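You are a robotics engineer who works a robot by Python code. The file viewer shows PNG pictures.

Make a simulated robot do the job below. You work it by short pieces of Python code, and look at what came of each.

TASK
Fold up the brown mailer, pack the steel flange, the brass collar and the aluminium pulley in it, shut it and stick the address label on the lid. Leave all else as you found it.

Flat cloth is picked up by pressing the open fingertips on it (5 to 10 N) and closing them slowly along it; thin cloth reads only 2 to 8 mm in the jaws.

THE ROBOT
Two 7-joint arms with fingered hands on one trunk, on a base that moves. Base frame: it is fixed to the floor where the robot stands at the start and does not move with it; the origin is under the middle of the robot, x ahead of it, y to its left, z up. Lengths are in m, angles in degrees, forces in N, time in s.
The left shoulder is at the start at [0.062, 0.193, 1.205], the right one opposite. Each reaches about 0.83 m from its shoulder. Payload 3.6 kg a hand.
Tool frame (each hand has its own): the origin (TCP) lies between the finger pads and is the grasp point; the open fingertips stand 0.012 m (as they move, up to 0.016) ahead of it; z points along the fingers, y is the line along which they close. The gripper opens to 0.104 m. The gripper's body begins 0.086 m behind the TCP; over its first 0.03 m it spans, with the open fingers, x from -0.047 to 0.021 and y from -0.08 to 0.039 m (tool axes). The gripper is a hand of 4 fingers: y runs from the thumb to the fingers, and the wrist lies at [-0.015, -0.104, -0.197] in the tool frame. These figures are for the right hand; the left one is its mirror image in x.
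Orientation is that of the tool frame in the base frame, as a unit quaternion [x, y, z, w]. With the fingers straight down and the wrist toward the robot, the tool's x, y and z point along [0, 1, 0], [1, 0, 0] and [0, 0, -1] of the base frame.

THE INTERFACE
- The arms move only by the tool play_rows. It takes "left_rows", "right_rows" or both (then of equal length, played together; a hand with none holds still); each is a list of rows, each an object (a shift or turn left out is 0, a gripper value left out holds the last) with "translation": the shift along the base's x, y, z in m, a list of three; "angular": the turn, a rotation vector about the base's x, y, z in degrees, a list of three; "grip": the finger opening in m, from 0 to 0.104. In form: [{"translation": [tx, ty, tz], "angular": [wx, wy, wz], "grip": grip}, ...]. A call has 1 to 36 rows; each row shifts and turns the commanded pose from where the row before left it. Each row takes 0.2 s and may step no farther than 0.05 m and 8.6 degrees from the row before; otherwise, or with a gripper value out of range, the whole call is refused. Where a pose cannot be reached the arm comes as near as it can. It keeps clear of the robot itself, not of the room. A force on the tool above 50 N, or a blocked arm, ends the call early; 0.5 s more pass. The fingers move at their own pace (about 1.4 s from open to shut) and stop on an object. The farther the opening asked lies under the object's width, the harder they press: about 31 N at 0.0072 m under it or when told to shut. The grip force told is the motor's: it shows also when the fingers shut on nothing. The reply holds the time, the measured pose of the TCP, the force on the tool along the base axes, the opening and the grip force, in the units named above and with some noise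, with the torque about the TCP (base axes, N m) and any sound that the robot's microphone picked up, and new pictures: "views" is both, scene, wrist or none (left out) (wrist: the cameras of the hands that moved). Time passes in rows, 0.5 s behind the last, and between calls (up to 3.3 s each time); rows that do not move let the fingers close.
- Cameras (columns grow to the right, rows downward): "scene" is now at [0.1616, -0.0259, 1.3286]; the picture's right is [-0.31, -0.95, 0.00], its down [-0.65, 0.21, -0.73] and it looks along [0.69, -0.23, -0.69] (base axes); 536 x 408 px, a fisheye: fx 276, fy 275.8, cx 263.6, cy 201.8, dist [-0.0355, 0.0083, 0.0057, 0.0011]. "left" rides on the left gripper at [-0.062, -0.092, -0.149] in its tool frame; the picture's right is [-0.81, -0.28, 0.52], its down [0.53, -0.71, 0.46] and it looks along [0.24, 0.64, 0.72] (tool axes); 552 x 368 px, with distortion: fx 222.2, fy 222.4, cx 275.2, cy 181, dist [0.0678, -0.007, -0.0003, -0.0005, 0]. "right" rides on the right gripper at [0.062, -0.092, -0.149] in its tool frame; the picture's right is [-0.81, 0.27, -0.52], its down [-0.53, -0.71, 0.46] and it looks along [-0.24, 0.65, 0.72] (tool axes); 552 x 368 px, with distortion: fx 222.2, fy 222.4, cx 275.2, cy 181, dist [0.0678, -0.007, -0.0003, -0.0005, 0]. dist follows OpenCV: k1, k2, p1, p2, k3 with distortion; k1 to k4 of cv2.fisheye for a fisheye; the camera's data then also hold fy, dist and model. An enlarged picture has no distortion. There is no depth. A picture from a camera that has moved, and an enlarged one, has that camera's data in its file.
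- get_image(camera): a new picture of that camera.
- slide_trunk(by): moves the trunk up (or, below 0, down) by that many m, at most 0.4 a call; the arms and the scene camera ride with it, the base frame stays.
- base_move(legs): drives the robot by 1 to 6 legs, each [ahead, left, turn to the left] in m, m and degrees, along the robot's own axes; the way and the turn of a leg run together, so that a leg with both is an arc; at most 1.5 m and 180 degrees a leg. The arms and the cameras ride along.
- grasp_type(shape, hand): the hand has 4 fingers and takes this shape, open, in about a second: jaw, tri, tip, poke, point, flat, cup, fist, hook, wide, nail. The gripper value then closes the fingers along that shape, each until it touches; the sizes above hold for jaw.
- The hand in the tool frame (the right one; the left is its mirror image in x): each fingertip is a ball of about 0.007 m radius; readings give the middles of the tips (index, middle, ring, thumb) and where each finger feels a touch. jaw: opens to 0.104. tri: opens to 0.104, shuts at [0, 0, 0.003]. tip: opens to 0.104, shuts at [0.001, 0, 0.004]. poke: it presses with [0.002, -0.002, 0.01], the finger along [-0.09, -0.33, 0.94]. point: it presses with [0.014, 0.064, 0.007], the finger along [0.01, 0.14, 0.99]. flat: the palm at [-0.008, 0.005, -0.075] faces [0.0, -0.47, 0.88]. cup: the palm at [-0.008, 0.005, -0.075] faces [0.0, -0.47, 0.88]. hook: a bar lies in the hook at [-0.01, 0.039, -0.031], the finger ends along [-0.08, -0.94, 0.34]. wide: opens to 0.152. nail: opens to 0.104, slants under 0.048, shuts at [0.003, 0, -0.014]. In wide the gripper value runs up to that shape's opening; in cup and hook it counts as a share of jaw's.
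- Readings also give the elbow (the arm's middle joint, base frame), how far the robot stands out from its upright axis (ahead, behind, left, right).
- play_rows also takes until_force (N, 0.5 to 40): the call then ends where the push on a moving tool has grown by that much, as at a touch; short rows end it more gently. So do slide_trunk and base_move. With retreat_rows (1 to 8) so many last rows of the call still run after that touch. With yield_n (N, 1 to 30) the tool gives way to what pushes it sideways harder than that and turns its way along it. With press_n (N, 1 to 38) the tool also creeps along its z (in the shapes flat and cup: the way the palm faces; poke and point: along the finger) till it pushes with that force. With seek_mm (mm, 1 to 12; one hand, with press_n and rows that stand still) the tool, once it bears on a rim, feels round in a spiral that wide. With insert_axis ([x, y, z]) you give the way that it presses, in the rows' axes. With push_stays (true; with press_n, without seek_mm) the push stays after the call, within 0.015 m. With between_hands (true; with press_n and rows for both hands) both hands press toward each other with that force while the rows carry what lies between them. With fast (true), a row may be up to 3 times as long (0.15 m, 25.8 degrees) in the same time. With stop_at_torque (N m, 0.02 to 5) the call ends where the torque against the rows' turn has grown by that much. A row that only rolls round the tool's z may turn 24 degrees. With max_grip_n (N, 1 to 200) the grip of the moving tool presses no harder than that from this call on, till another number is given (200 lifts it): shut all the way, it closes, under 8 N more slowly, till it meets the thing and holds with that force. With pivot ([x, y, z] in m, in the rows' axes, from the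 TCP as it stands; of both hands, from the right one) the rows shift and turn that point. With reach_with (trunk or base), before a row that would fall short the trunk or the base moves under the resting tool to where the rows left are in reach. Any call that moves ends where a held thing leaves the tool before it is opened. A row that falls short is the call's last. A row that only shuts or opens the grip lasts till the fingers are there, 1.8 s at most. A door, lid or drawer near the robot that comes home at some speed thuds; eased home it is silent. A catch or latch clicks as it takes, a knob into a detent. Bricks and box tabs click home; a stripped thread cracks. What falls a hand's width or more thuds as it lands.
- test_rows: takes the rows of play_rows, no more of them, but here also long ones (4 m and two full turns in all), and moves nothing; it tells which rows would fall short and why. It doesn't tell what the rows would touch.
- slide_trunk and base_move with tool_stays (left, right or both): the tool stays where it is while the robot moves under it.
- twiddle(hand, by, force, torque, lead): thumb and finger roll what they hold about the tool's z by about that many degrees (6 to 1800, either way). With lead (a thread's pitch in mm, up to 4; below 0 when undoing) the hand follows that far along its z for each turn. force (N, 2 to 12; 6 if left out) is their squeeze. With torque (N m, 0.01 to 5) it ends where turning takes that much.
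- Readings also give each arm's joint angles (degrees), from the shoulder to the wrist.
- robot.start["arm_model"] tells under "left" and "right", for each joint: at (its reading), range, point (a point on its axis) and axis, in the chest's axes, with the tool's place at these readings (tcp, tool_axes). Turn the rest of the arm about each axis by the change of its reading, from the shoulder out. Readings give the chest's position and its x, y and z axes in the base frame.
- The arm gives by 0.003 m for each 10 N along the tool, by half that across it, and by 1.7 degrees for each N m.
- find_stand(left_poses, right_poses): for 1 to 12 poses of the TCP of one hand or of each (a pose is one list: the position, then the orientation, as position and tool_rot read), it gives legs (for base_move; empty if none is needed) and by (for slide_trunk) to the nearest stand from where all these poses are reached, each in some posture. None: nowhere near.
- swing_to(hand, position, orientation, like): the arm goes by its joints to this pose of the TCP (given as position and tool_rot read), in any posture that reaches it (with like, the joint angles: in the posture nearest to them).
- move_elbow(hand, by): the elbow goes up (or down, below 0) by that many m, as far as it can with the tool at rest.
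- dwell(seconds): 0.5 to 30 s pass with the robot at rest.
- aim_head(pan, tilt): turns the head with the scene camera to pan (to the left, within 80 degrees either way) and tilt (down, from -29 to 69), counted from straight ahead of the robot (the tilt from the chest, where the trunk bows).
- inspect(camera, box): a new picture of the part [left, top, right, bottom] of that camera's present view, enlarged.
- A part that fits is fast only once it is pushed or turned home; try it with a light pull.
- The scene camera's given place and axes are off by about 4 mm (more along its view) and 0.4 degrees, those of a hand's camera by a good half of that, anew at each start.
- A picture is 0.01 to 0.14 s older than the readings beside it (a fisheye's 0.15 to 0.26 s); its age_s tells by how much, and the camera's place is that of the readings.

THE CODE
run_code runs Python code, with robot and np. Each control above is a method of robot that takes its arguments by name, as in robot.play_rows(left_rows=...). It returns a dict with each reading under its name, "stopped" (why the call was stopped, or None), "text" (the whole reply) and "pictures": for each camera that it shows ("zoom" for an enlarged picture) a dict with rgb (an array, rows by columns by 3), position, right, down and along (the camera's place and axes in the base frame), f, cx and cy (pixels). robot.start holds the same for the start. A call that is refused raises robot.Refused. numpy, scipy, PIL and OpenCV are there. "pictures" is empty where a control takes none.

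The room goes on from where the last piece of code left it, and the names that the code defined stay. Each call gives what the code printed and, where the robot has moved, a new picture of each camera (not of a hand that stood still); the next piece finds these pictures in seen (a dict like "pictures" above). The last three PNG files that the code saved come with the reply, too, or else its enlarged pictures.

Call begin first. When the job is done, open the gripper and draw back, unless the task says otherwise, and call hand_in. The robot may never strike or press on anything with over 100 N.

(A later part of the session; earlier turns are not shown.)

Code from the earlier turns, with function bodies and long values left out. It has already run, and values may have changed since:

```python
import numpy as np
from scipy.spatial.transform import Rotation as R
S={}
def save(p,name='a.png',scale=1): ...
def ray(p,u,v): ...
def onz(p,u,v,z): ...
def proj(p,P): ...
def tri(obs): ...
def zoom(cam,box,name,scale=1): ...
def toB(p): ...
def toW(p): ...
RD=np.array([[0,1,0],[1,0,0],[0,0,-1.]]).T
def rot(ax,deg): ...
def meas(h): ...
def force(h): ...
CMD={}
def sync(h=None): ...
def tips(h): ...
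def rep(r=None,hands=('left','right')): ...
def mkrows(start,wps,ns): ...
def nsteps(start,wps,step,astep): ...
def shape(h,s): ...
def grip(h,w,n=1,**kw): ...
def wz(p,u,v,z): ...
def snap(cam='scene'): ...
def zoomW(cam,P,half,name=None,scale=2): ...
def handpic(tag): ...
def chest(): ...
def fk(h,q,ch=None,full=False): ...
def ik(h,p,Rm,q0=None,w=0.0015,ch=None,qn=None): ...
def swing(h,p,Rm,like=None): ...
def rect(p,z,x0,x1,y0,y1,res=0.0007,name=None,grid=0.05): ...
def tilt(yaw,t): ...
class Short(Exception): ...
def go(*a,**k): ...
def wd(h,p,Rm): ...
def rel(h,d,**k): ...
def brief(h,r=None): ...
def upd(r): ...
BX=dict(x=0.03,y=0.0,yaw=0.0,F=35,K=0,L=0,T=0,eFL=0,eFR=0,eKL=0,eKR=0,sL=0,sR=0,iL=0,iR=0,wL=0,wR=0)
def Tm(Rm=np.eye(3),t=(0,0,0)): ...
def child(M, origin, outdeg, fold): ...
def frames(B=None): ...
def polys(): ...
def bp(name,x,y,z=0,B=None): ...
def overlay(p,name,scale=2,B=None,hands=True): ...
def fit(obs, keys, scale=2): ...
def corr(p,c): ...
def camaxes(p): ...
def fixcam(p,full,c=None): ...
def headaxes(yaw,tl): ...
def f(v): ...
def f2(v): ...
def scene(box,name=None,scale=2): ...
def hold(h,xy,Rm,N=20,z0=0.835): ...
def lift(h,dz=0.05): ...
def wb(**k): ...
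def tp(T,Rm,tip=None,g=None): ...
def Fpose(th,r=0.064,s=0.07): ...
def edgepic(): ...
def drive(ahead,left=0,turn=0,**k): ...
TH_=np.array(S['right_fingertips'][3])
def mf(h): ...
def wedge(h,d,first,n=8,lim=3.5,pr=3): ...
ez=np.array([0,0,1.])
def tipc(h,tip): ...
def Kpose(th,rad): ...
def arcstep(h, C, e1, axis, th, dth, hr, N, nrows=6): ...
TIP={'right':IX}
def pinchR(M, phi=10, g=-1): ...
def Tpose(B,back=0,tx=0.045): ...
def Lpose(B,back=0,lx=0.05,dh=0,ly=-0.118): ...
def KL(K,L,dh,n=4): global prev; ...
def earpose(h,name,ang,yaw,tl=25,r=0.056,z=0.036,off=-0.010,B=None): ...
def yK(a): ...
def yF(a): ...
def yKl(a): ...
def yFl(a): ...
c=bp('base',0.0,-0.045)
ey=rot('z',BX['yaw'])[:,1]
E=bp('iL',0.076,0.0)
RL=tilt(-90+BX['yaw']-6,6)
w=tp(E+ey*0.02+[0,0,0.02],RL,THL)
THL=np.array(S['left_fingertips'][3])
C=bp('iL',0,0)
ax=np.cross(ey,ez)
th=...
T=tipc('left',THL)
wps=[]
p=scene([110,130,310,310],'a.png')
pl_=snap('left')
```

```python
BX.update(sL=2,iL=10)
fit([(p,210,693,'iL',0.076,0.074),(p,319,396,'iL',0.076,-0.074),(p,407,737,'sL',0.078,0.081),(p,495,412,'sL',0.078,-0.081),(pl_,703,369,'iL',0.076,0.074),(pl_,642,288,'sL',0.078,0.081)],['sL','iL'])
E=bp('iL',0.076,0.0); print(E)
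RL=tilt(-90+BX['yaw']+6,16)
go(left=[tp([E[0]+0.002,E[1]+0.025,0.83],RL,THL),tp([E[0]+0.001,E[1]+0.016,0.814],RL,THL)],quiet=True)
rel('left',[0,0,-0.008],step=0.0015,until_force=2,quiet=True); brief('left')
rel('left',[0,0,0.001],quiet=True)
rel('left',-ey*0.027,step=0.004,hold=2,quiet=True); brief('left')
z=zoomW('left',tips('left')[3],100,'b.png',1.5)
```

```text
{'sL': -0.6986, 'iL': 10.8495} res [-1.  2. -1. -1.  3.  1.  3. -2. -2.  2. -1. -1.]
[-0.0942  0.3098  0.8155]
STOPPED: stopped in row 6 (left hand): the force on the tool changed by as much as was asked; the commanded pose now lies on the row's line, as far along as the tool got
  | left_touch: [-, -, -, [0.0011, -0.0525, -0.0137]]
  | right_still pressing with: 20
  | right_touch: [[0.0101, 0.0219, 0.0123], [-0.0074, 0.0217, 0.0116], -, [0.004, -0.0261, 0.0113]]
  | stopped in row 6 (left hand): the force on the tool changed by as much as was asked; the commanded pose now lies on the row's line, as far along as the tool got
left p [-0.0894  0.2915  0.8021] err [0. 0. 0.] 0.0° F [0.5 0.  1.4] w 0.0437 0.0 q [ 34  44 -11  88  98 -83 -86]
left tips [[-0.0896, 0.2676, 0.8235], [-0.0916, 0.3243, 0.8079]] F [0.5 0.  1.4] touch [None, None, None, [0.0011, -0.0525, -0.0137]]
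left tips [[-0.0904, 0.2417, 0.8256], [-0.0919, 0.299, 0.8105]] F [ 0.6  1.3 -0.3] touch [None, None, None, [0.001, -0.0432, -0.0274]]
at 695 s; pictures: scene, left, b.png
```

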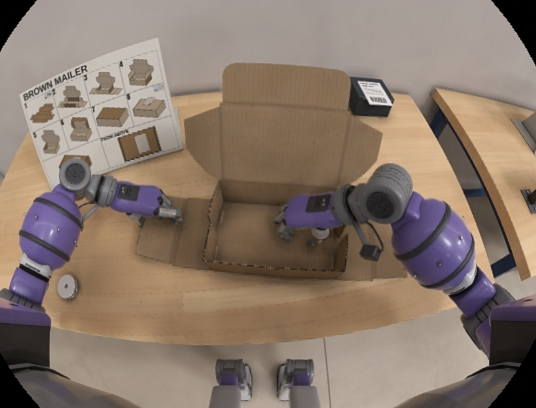

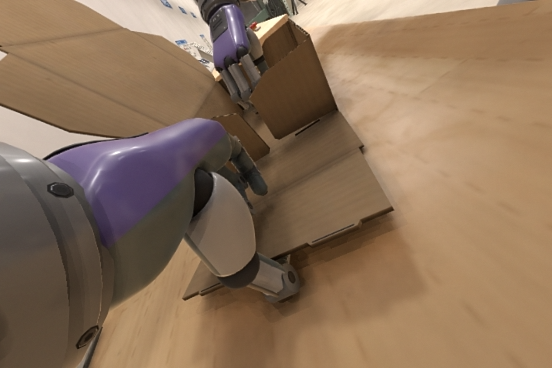

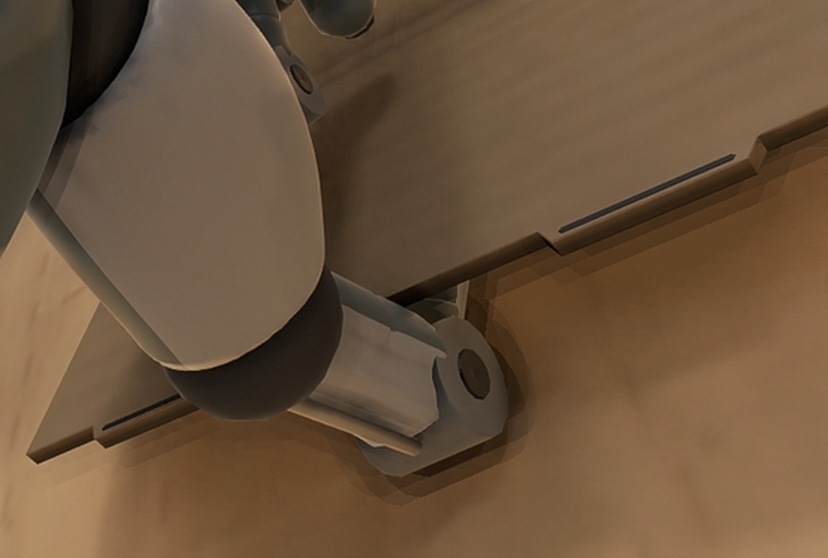

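```python
def Spose(h,s,i,tl,d=0.066,dy=6):
    side='L' if h=='left' else 'R'; g=1 if h=='left' else -1
    B=wb(**{'s'+side:s,'i'+side:i})
    return tp(bp('i'+side,d,0,-0.0105,B),tilt(-g*(90-dy)+BX['yaw'],tl),THL if h=='left' else TH_)
prev=np.array([0,16,16.])
for s_,i_,tl in [(15,24,16),(40,25,20),(65,25,24),(85,27,26),(90,45,26),(90,60,22)]:
    go(left=[Spose('left',*v) for v in np.linspace(prev,[s_,i_,tl],6)[1:]],hold=2,quiet=True); prev=np.array([s_,i_,tl]); print(s_,i_); brief('left')
p=scene([130,110,330,290]); overlay(p,'a.png',B=wb(sL=90,iL=60))
z=zoomW('right',bp('base',0,0.122,0.05),110,'b.png',1.8)
```

```text
15 24
left tips [[-0.0939, 0.2324, 0.8732], [-0.0953, 0.2898, 0.8581]] F [-0.  -0.1 -0.6] touch [None, None, None, [-0.0014, -0.0242, -0.0188]]
40 25
left tips [[-0.0964, 0.1962, 0.9314], [-0.0977, 0.2524, 0.9126]] F [-0.3  0.7 -0.6] touch [None, None, None, [-0.0022, -0.0231, -0.0149]]
65 25
left tips [[-0.1011, 0.1422, 0.9686], [-0.1026, 0.1954, 0.9457]] F [0.1 0.5 0. ] touch [None, None, None, [0.0026, -0.024, -0.0069]]
85 27
left tips [[-0.106, 0.089, 0.9775], [-0.1083, 0.1421, 0.9532]] F [0.2 0.7 0.1] touch [None, None, None, [0.0021, -0.0247, -0.006]]
90 45
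left tips [[-0.1088, 0.0559, 0.9661], [-0.1107, 0.1095, 0.9414]] F [0.6 1.5 0.4] touch [None, None, None, [0.0021, -0.0241, -0.0072]]
90 60
left tips [[-0.1093, 0.0418, 0.9489], [-0.1112, 0.097, 0.9281]] F [-0.6  1.   1.3] touch [None, None, None, [0.0019, -0.0232, -0.007]]
at 705 s; pictures: scene, left, a.png, b.png
```

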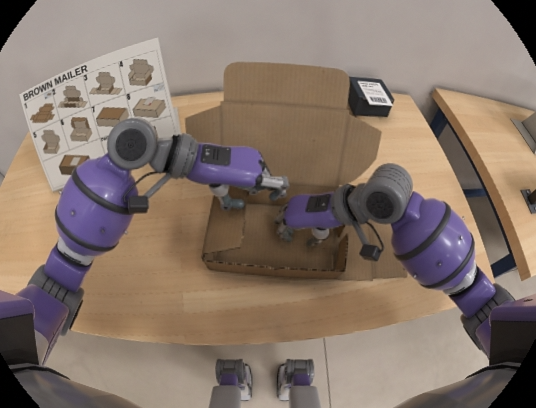

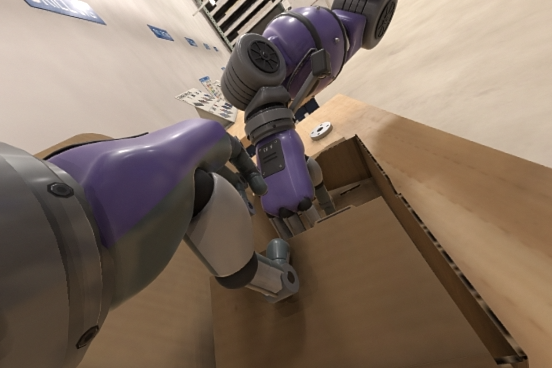

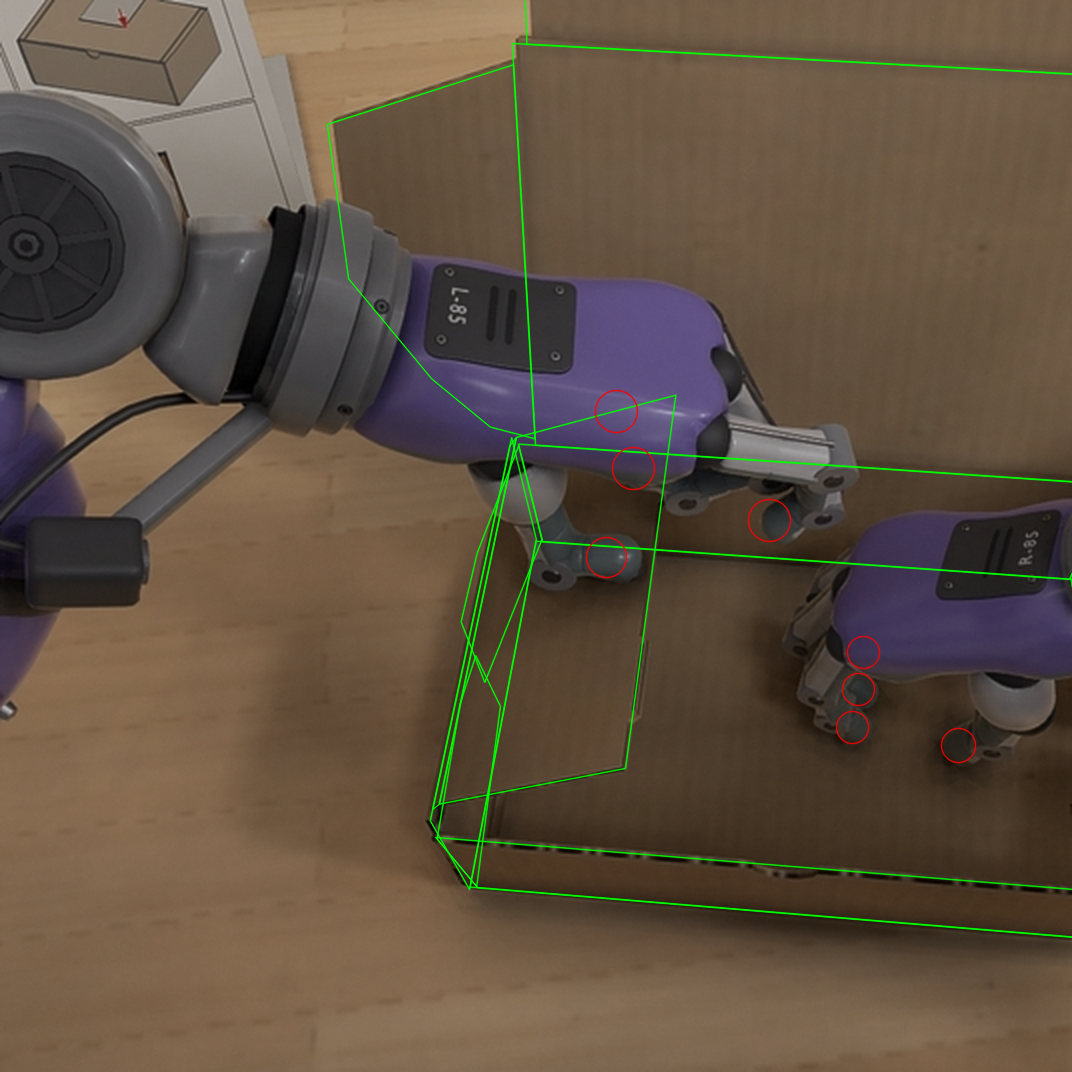

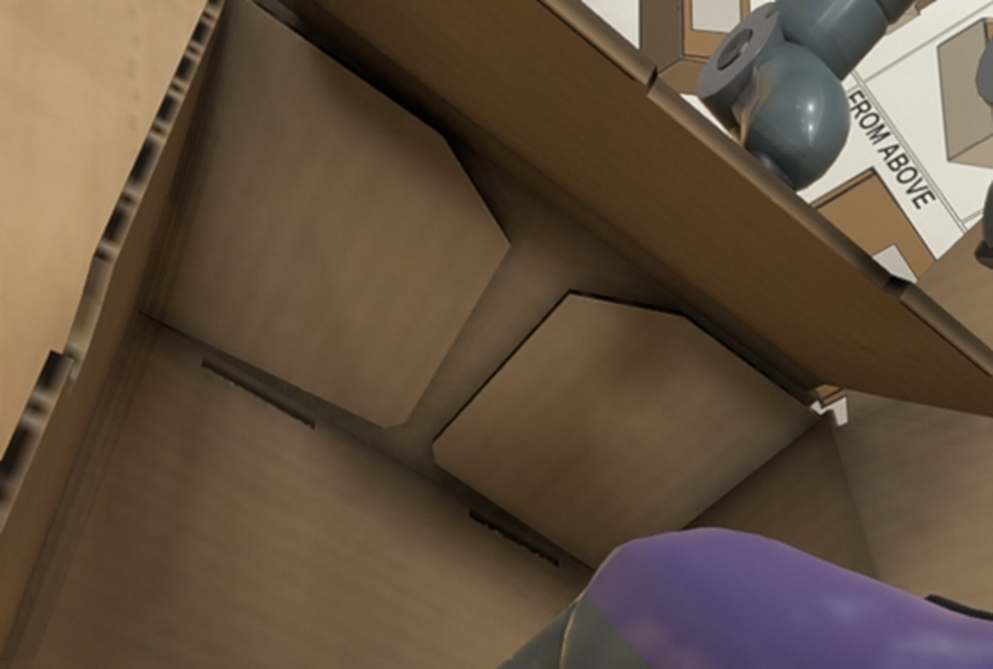

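```python
go(left=[Spose('left',*v) for v in [(90,45,24),(85,33,26),(72,28,26),(58,25,26),(48,20,26)]],quiet=True); brief('left')
rel('left',ey*0.05+[0,0,0.0],quiet=True)
shape('left','jaw'); print(S['left_fingertips'])
p=scene([110,110,330,300],'a.png'); pl_=snap('left'); save(pl_,'b.png',2)
```

```text
left tips [[-0.0986, 0.1878, 0.9475], [-0.1005, 0.2412, 0.9225]] F [-1.1  0.8 -0.6] touch None
left jaw [[-0.0056, 0.057, 0.0033], [0.0114, 0.0537, 0.0051], [0.0272, 0.0507, 0.002], [-0.0011, -0.0578, 0.0017]] None
[[-0.0056, 0.057, 0.0033], [0.0114, 0.0537, 0.0051], [0.0272, 0.0507, 0.002], [-0.0011, -0.0578, 0.0017]]
at 709 s; pictures: scene, left, a.png, b.png
```

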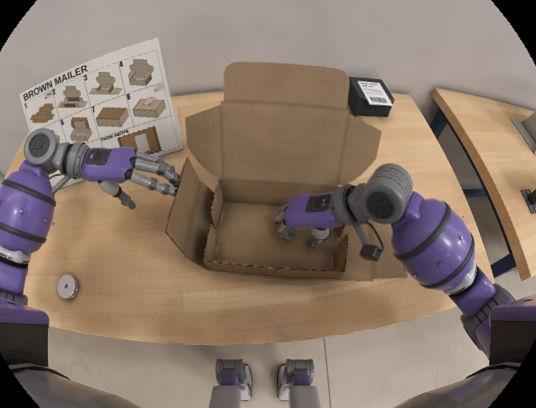

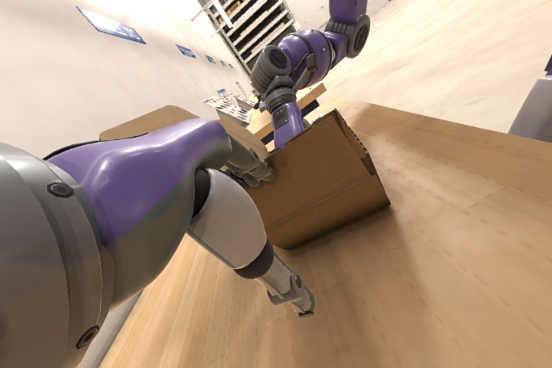

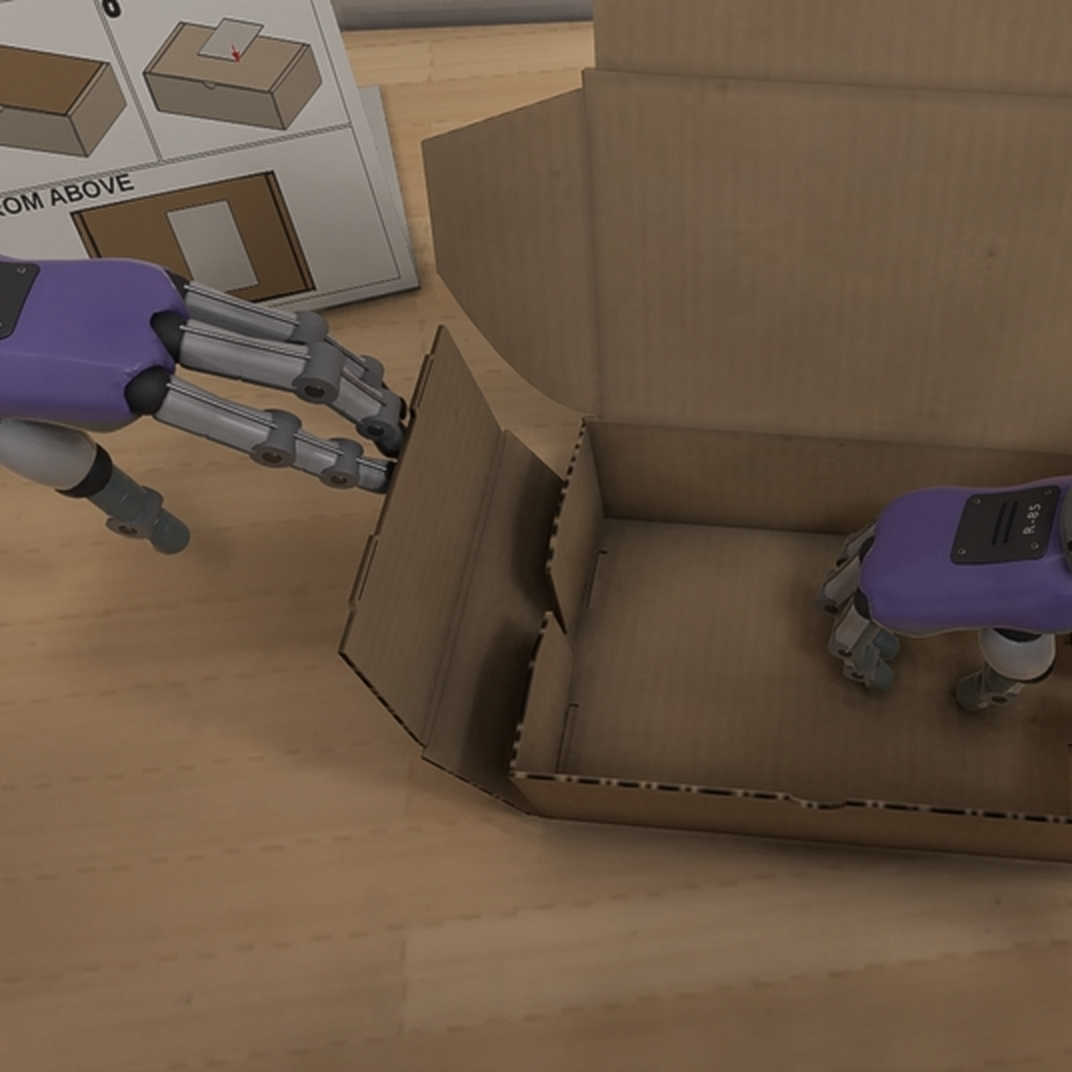

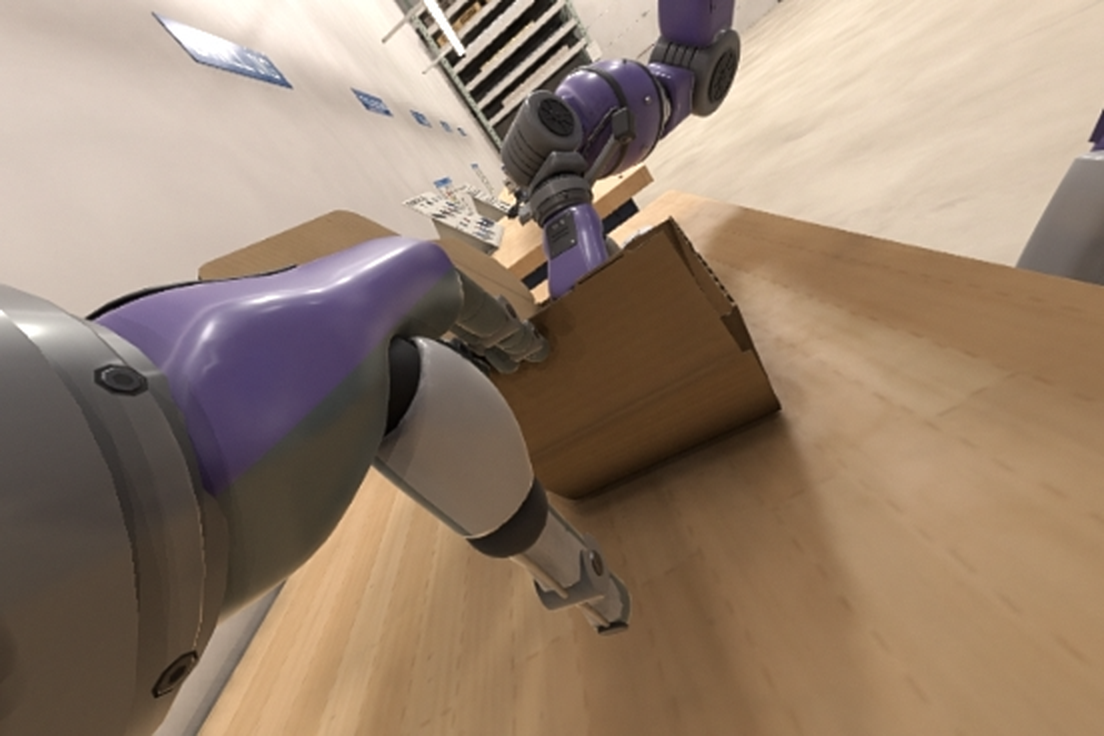

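```python
def Rpose(h,s,i,d,tl=None,g=None,zt=None,gap=0.0,off=-0.009,dy=0):
    side='L' if h=='left' else 'R'; sg=1 if h=='left' else -1
    B=wb(**{'s'+side:s,'i'+side:i}); Mb=frames(B)['base']
    Pf=np.linalg.inv(Mb)@np.r_[bp('i'+side,d,0,off,B),1]; f=np.array([sg*Pf[1],Pf[2]-0.001])
    if zt is None: t=f+(g+0.014)*np.array([np.cos(np.radians(tl)),-np.sin(np.radians(tl))])
    else:
        t=np.array([0.123+0.009+gap,zt]); v=f-t; g=np.linalg.norm(v)-0.014; tl=np.degrees(np.arctan2(v[1],-v[0]))
    Rm=tilt(-sg*(90-dy)+BX['yaw'],tl); m=(f+t)/2
    P=(Mb@[-0.008,sg*m[0],m[1],1])[:3]-0.003*Rm[:,2]
    return (P,Rm,float(np.clip(g,0,0.104)))
for a in [(90,40,.06,30,.095),(90,60,.06,30,.085),(90,80,.06,30,.072)]: print(Rpose('left',*a)[0])
for i,d,zt in [(100,.06,.052),(120,.058,.046),(140,.056,.038),(155,.054,.034),(168,.052,.031),(180,.05,.03)]:
    w=Rpose('left',90,i,d,zt=zt); q,e,a=ik('left',*w[:2],q0=S['left_joint angles']); print(i,w[0],round(w[2],4),np.degrees(np.arcsin(w[1][2,1])).round(1),q.round(),round(e,4))
rel('left',ey*0.015,quiet=True); grip('left',0.095)
go(left=[Rpose('left',45,22,.058,30,.095)[:2]],quiet=True); brief('left')
go(left=[Rpose('left',s_,i_,.06,30,.095)[:2] for s_,i_ in [(55,28),(65,34),(75,40),(85,45),(90,52)]],hold=2,quiet=True); brief('left')
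go(left=[Rpose('left',90,i_,.06,30,g_) for i_,g_ in [(60,.088),(68,.081),(76,.075)]],step=0.005,hold=2,quiet=True); brief('left')
p=scene([130,110,330,290]); overlay(p,'a.png',B=wb(sL=90,iL=76))
```

```text
[-0.1135  0.1657  0.9132]
[-0.1152  0.1446  0.9012]
[-0.1165  0.1279  0.8852]
100 [-0.1167  0.1242  0.8713] 0.067 20.2 [ 39.  34. -21. 110.  89. -80. -61.] 0.0
120 [-0.1166  0.1264  0.8581] 0.058 10.6 [ 41.  34. -25. 113.  80. -83. -55.] 0.0
140 [-0.1162  0.1317  0.8456] 0.0456 4.1 [ 43.  33. -28. 113.  73. -86. -52.] 0.0
155 [-0.1157  0.1372  0.8392] 0.0338 -0.7 [ 44.  32. -30. 114.  69. -88. -50.] 0.0
168 [-0.1153  0.1427  0.8354] 0.0226 -3.5 [ 45.  32. -31. 114.  67. -90. -49.] 0.0
180 [-0.1149  0.1478  0.834 ] 0.0122 -6.6 [ 46.  32. -32. 114.  65. -91. -48.] 0.0
left tips [[-0.1136, 0.2421, 0.9108], [-0.1005, 0.3374, 0.8564]] F [-0.4 -1.4  0.2] touch None
left tips [[-0.1247, 0.1084, 0.9277], [-0.1115, 0.2035, 0.873]] F [0.9 1.3 0.3] touch [None, [0.0077, 0.0559, 0.0123], None, None]
left tips [[-0.126, 0.0895, 0.9065], [-0.1147, 0.1693, 0.8622]] F [0.4 0.8 1. ] touch [[-0.0063, 0.0424, 0.01], [0.0085, 0.0502, 0.0124], None, None]
at 716 s; pictures: scene, left, a.png
```

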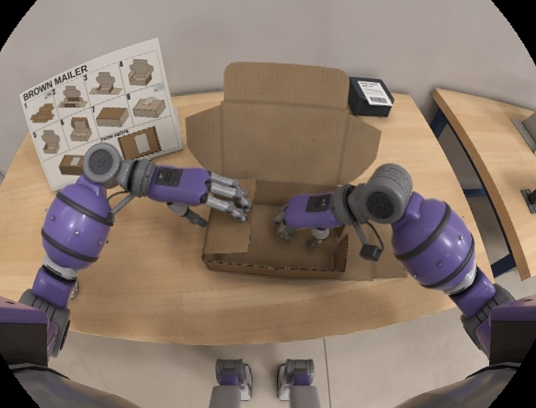

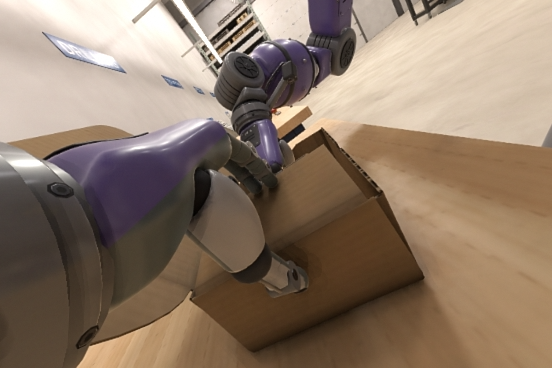

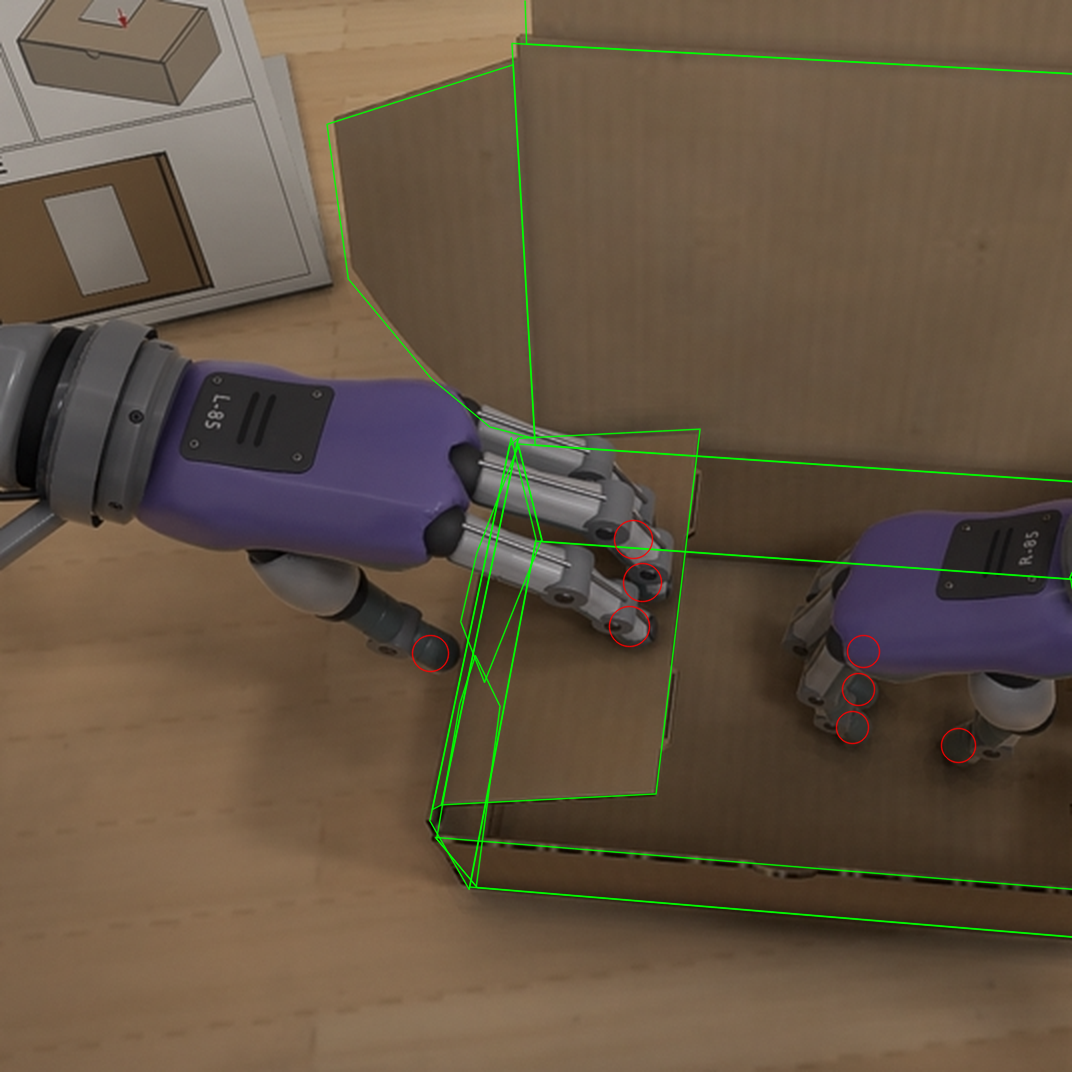

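```python
def sounds(r): return [l for l in r['text'].split('\n') if 'sound' in l.lower() or 'click' in l.lower() or 'heard' in l.lower()]
for seg in ([(88,.06,.056),(102,.06,.051)],[(113,.059,.048),(124,.058,.044)],[(134,.057,.040),(144,.056,.037)]):
    r=go(left=[Rpose('left',90,i_,d_,zt=zt) for i_,d_,zt in seg],step=0.004,astep=3,hold=2,quiet=True); print(seg[-1],S['left_grip_width'],S['left_grip_force'],sounds(r)); brief('left')
p=scene([130,110,330,290]); overlay(p,'a.png',B=wb(sL=90,iL=144))
z=zoomW('right',bp('base',0,0.122,0.04),110,'b.png',1.8)
```

```text
(102, 0.06, 0.051) 0.0661 1.2 []
left tips [[-0.1263, 0.0889, 0.8792], [-0.114, 0.1623, 0.8546]] F [0.6 3.9 4.3] touch [[-0.0062, 0.0357, 0.0091], None, None, [-0.0001, -0.0336, 0.0055]]
(124, 0.058, 0.044) 0.0536 5.5 []
left tips [[-0.1262, 0.0963, 0.8575], [-0.115, 0.1614, 0.8482]] F [0.4 2.4 2.9] touch [[-0.0057, 0.0291, 0.0086], None, None, [0.0003, -0.0279, 0.0037]]
(144, 0.056, 0.037) 0.0422 1.9 []
left tips [[-0.1228, 0.1085, 0.8419], [-0.1116, 0.1626, 0.8403]] F [0.5 7.8 8.1] touch [[-0.0058, 0.0212, 0.0076], None, None, [0.0016, -0.022, 0.0038]]
at 722 s; pictures: scene, left, a.png, b.png
```

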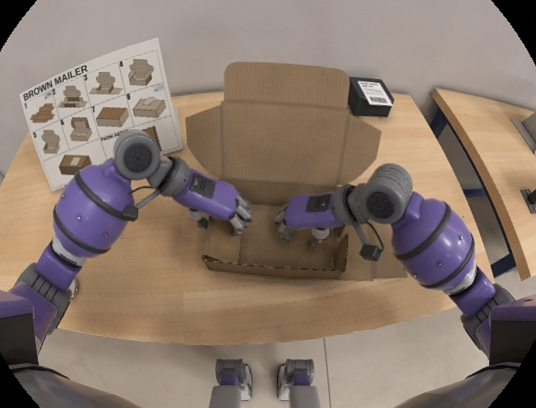

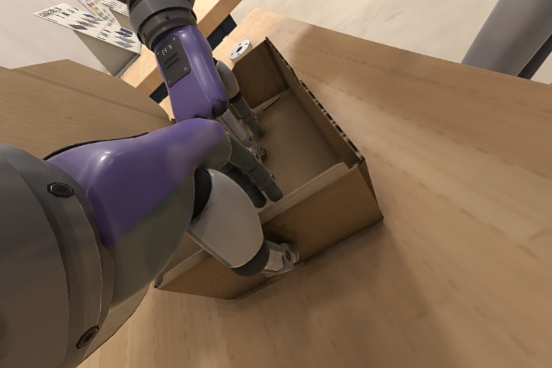

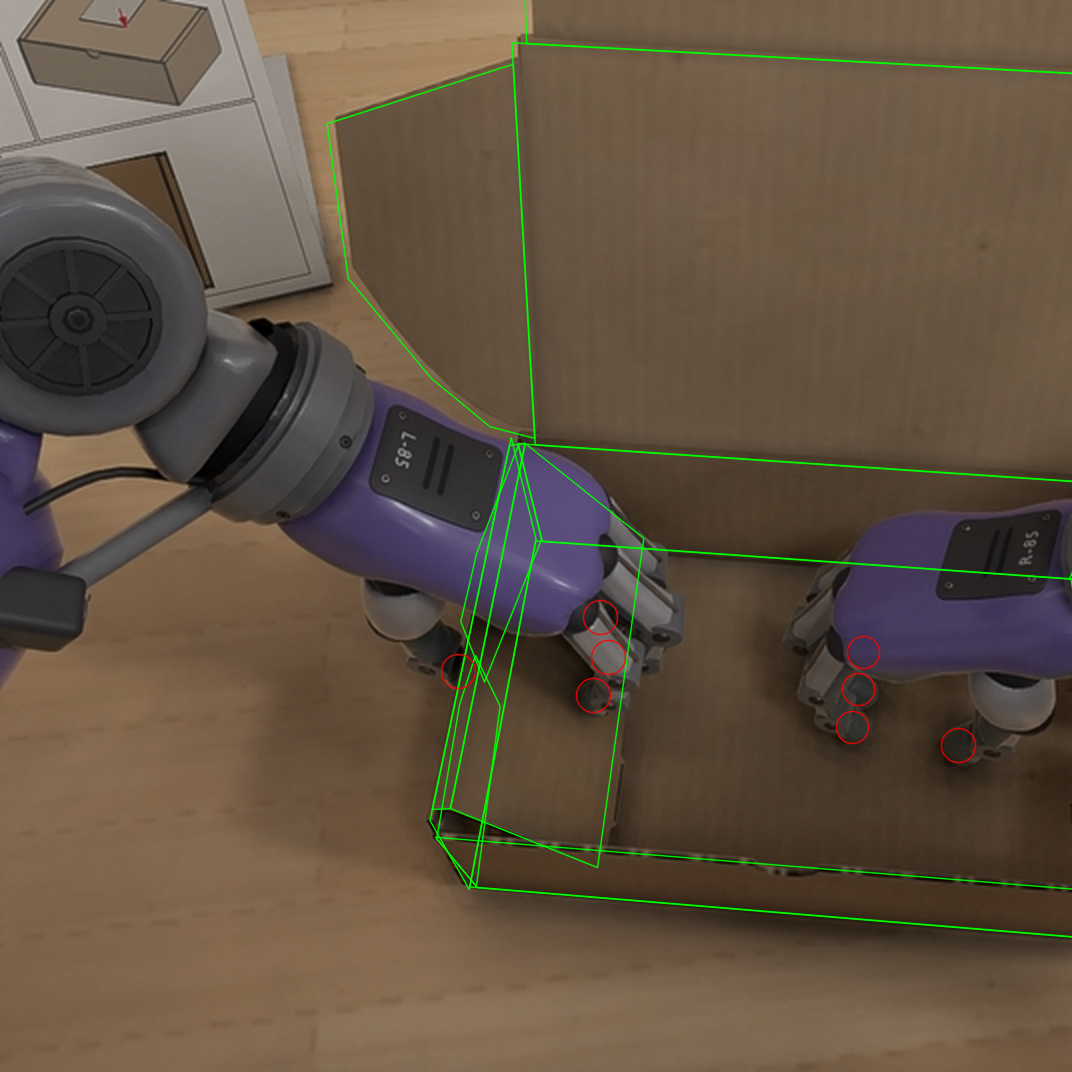

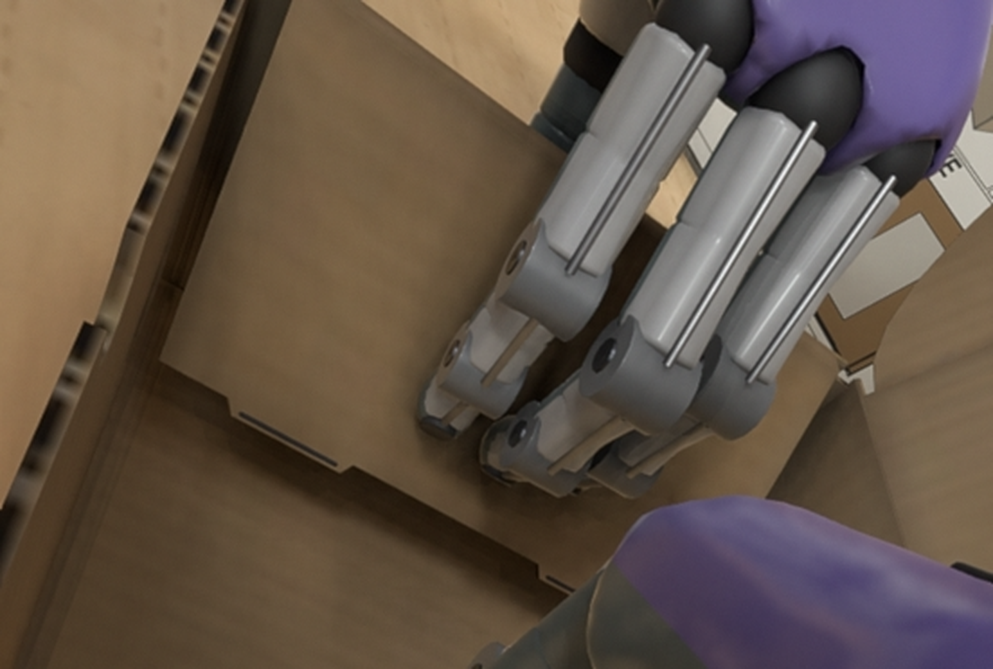

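```python
def sh(w,d): return (w[0]+np.array(d),)+tuple(w[1:])
for seg in ([(152,.055,.036),(160,.054,.034)],[(167,.053,.032),(174,.052,.030)]):
    r=go(left=[sh(Rpose('left',90,i_,d_,zt=zt),ey*0.002) for i_,d_,zt in seg],step=0.003,astep=3,hold=2,quiet=True); print(seg[-1],S['left_grip_width'],S['left_grip_force'],sounds(r)); brief('left')
z=zoomW('right',bp('base',0,0.122,0.04),110,'b.png',1.8)
```

```text
(160, 0.054, 0.034) 0.0304 1.9 []
left tips [[-0.1234, 0.1212, 0.8333], [-0.1124, 0.1615, 0.8378]] F [-0.   3.6  5. ] touch [[-0.006, 0.0151, 0.006], None, [0.0271, 0.0137, 0.0028], [0.0014, -0.0135, 0.0017]]
(174, 0.052, 0.03) 0.0183 2.8 ['heard: click, click']
left tips [[-0.1211, 0.1374, 0.8298], [-0.1138, 0.1586, 0.8349]] F [0.3 5.1 5.2] touch [[-0.0053, 0.0058, 0.0045], None, None, [-0.0005, -0.0051, 0.0009]]
at 725 s; pictures: scene, left, b.png
```

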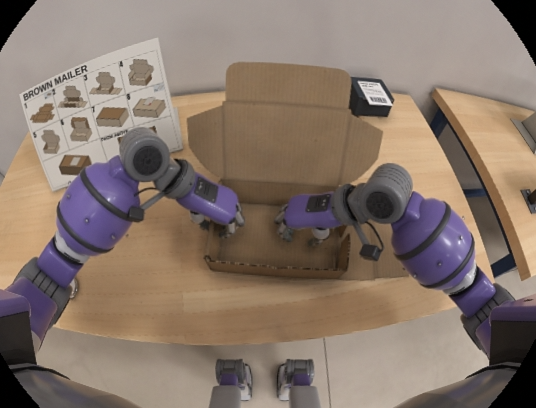

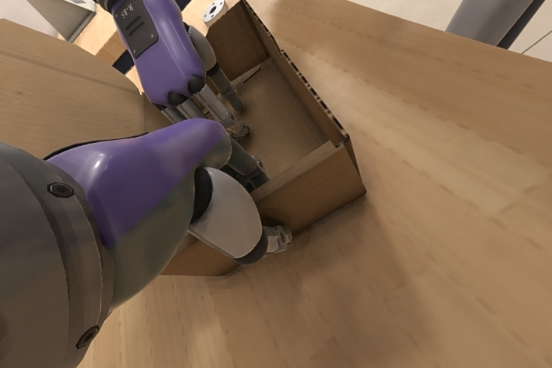

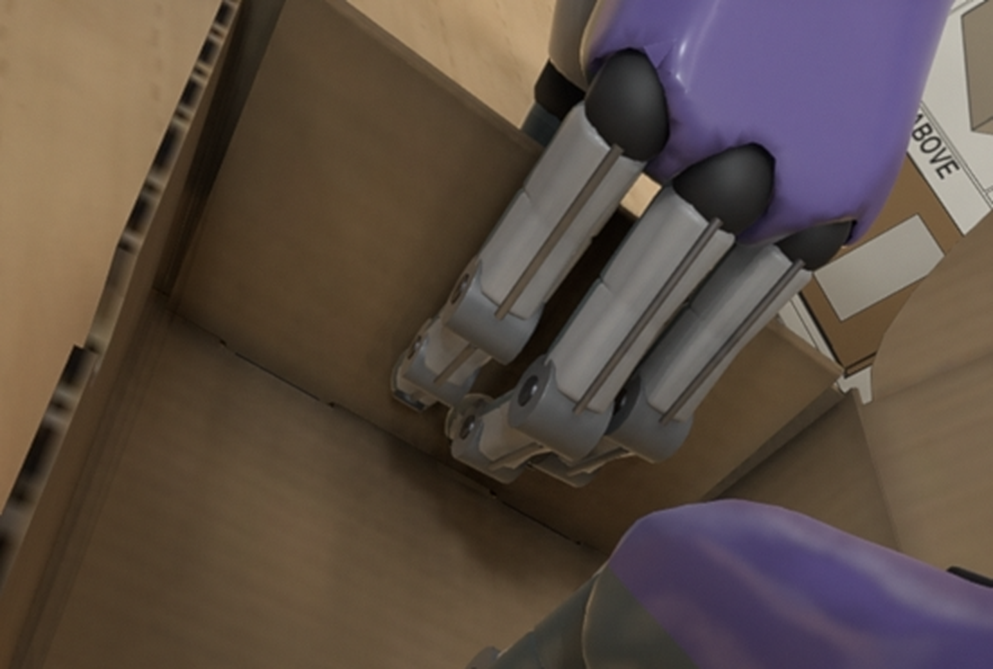

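```python
grip('left',0.045,n=2); brief('left')
rel('left',[0,0,0.10],step=0.02,quiet=True)
rel('left',ey*0.06,quiet=True)
BX.update(sL=90,iL=180,eKL=90,eFL=90)
z=zoomW('right',bp('base',0,0.122,0.04),110,'b.png',1.8)
lift('right',0.11)
go(right=([-0.10,-0.24,0.94],tilt(70,6)),quiet=True)
drive(0,-0.06,0,tool_stays='both')
grip('left',0.035)
c=bp('base',0.0,0.04); RL=rot('z',-78)@RD
go(left=([c[0],c[1],0.93],RL),quiet=True)
hold('left',c[:2],RL,N=20)
shape('right','nail'); grip('right',0.044)
p=scene([170,110,430,310],'a.png'); pr_=snap('right'); save(pr_,'c.png',2)
```

```text
left tips [[-0.1242, 0.1179, 0.8265], [-0.1137, 0.1782, 0.834]] F [0.2 0.3 0.1] touch None
resync right [ 0.0002 -0.0001 -0.0095]
None robot at [-0.4919 -0.0107] 0.10000000000000142
STOPPED: stopped in row 9 (left hand): the force on the tool changed by as much as was asked; the commanded pose now lies on the row's line, as far along as the tool got
  | stopped in row 9 (left hand): the force on the tool changed by as much as was asked; the commanded pose now lies on the row's line, as far along as the tool got
left p [-0.1138  0.0679  0.8148] err [0. 0. 0.] 0.0° F [-0.2  0.2  1.5] w 0.0355 0.0 q [ 40  36 -34 117  60 -74 -35]
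left tips [[-0.1142, 0.0413, 0.8117], [-0.1184, 0.0916, 0.8125]] F [-0.4  0.9 17.9] touch [[-0.0103, 0.0256, 0.0123], None, None, [-0.004, -0.0306, 0.0115]]
right nail [[0.0003, 0.0574, 0.0026], [-0.0088, -0.0047, -0.0421], [-0.0251, -0.0075, -0.0524], [-0.0004, -0.058, 0.0029]] None
at 747 s; pictures: scene, right, left, b.png, a.png, c.png
```

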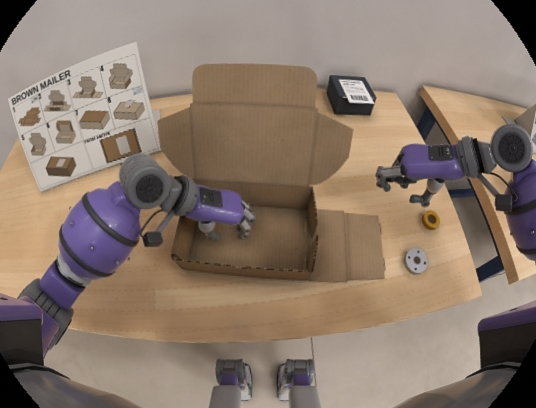

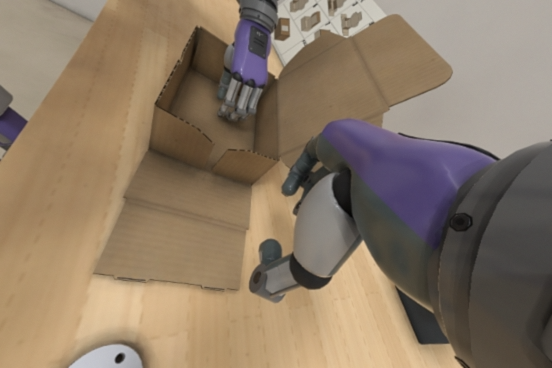

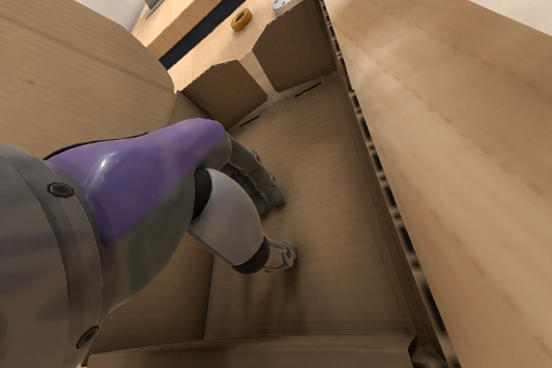

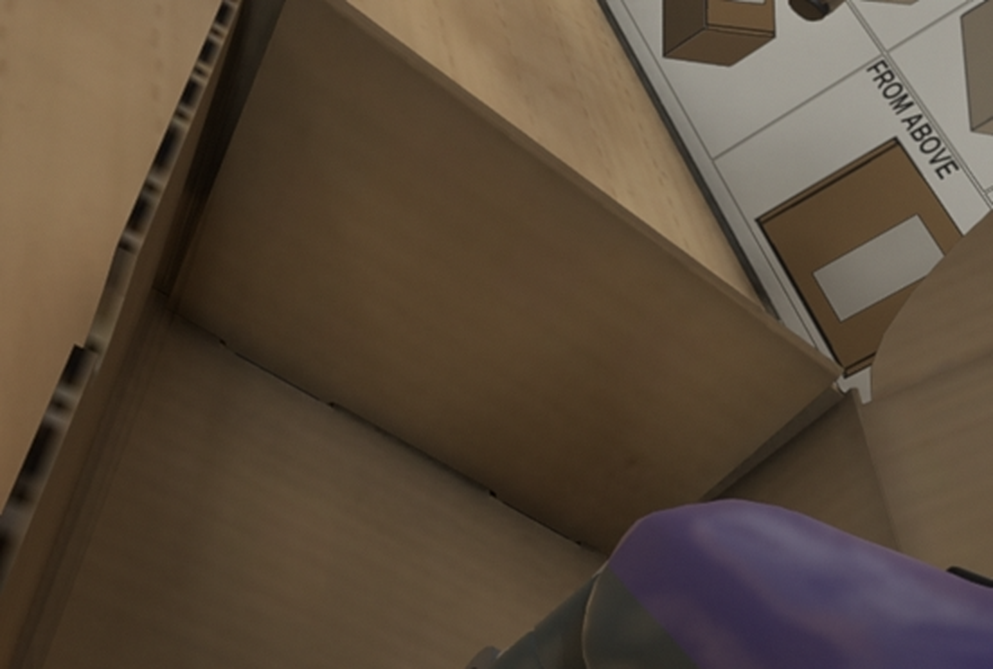

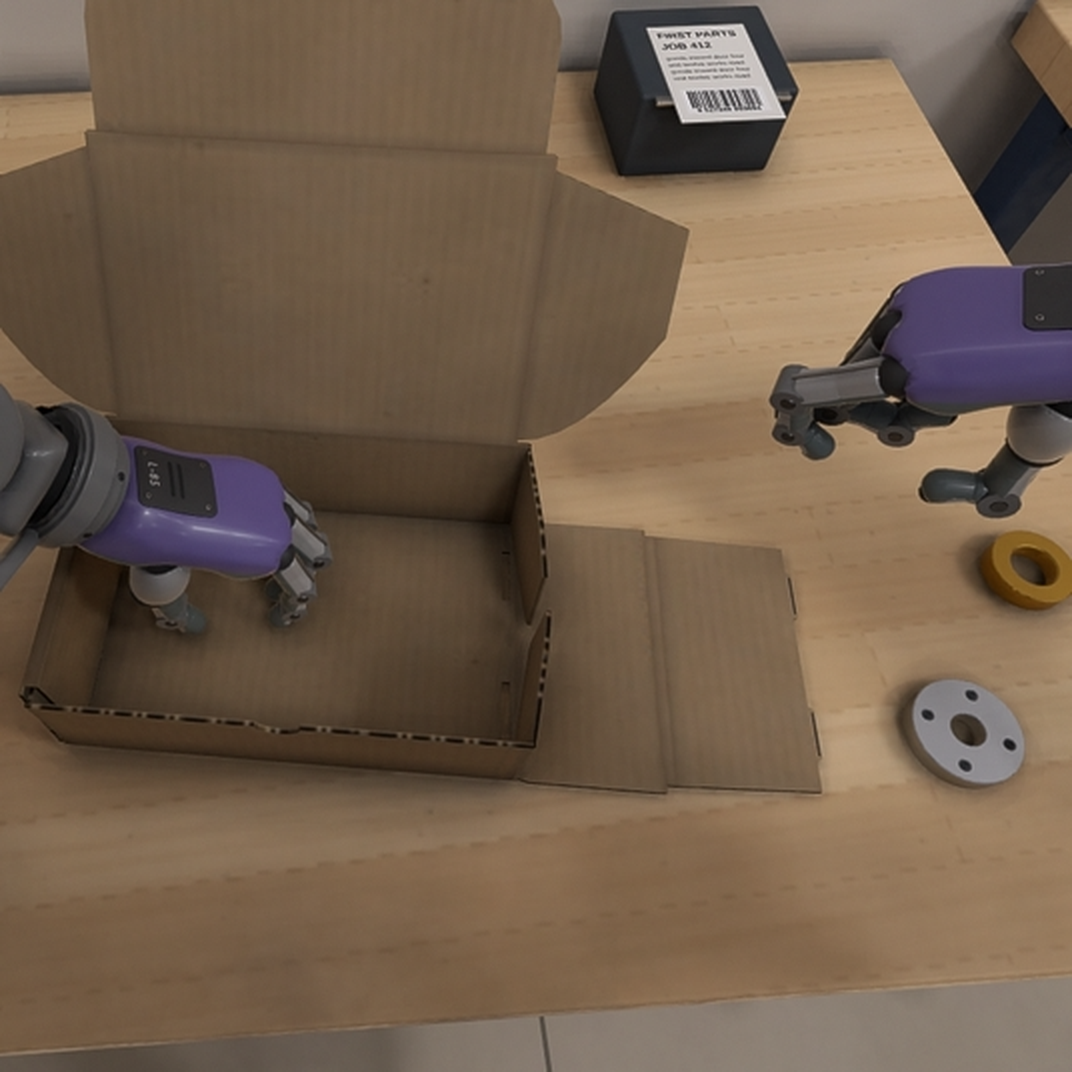

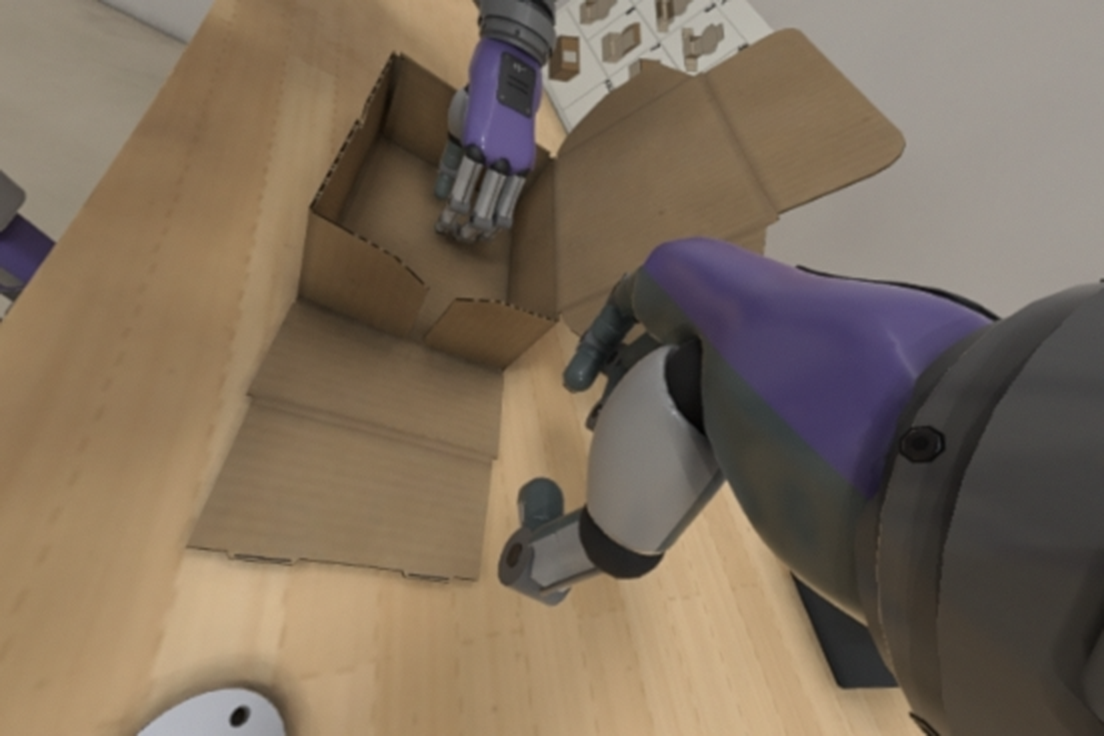

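```python
fit([(p,821,792,'iR',0.076,-0.074),(p,780,549,'iR',0.076,0.074),(p,666,793,'sR',0.078,-0.081),(p,643,530,'sR',0.078,0.081),(p,535,745,'F',0.078,0.119),(p,25,704,'F',0.078,-0.119),(p,529,444,'K',0.077,-0.119),(p,87,130,'L',0.156,0.112),(p,556,155,'L',0.156,-0.112),(p,689,231,'wR',0.068,0.125),(pr_,188,546,'iR',0.076,-0.074),(pr_,478,579,'iR',0.076,0.074),(pr_,311,207,'F',0.078,0.119),(pr_,557,319,'K',0.077,-0.119)],['x','y','yaw','K','L','F'])
ey=rot('z',BX['yaw'])[:,1]; ex=rot('z',BX['yaw'])[:,0]
def px(p,u,v,z,s=2): return wz(p,(u+.5)/s-.5,(v+.5)/s-.5,z)
print('flange',px(p,968,730,0.81),px(p,912,730,0.81),'collar',px(p,1032,564,0.812),px(p,992,564,0.812))
TH_=np.array(S['right_fingertips'][3]); print(TH_)
E=bp('iR',0.076,0.007); print(E)
Rr=tilt(90+BX['yaw']+7,6)
go(right=[tp(E-ey*0.016+[0,0,0.06],Rr),tp(E-ey*0.016+[0,0,0.018],Rr)])
z=zoomW('right',tips('right')[3],150,'a.png',1.5)
```

```text
{'x': -0.1161, 'y': 0.0253, 'yaw': -4.4763, 'K': 89.0049, 'L': -25.6013, 'F': 85.5744} res [-1.  1. -1. -2. -4. -0. -2. -2. -3.  1. -0.  0. -1.  4. -3. -2.  1. -1.  1. -2. -4.  4.  1.  5.  0.  2. -1.  3.]
flange [-0.1801 -0.3357  0.81  ] [-0.1802 -0.3055  0.81  ] collar [-0.08   -0.4054  0.812 ] [-0.0802 -0.3817  0.812 ]
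[ 0.0014 -0.0304 -0.0148]
[-0.1312 -0.2573  0.8025]
  | left_still pressing with: 20
  | left_touch: [[-0.0093, 0.026, 0.0115], [0.007, 0.0225, 0.0128], -, [-0.0036, -0.029, 0.0124]]
right p [-0.1334 -0.242   0.8095] err [-0.9 -0.5  0.5] 0.2° F [-0.3  0.2  0.3] w 0.0445 0.1 q [ 27  52 -14 104  93 -79 -77]
at 748 s; pictures: scene, right, a.png
```

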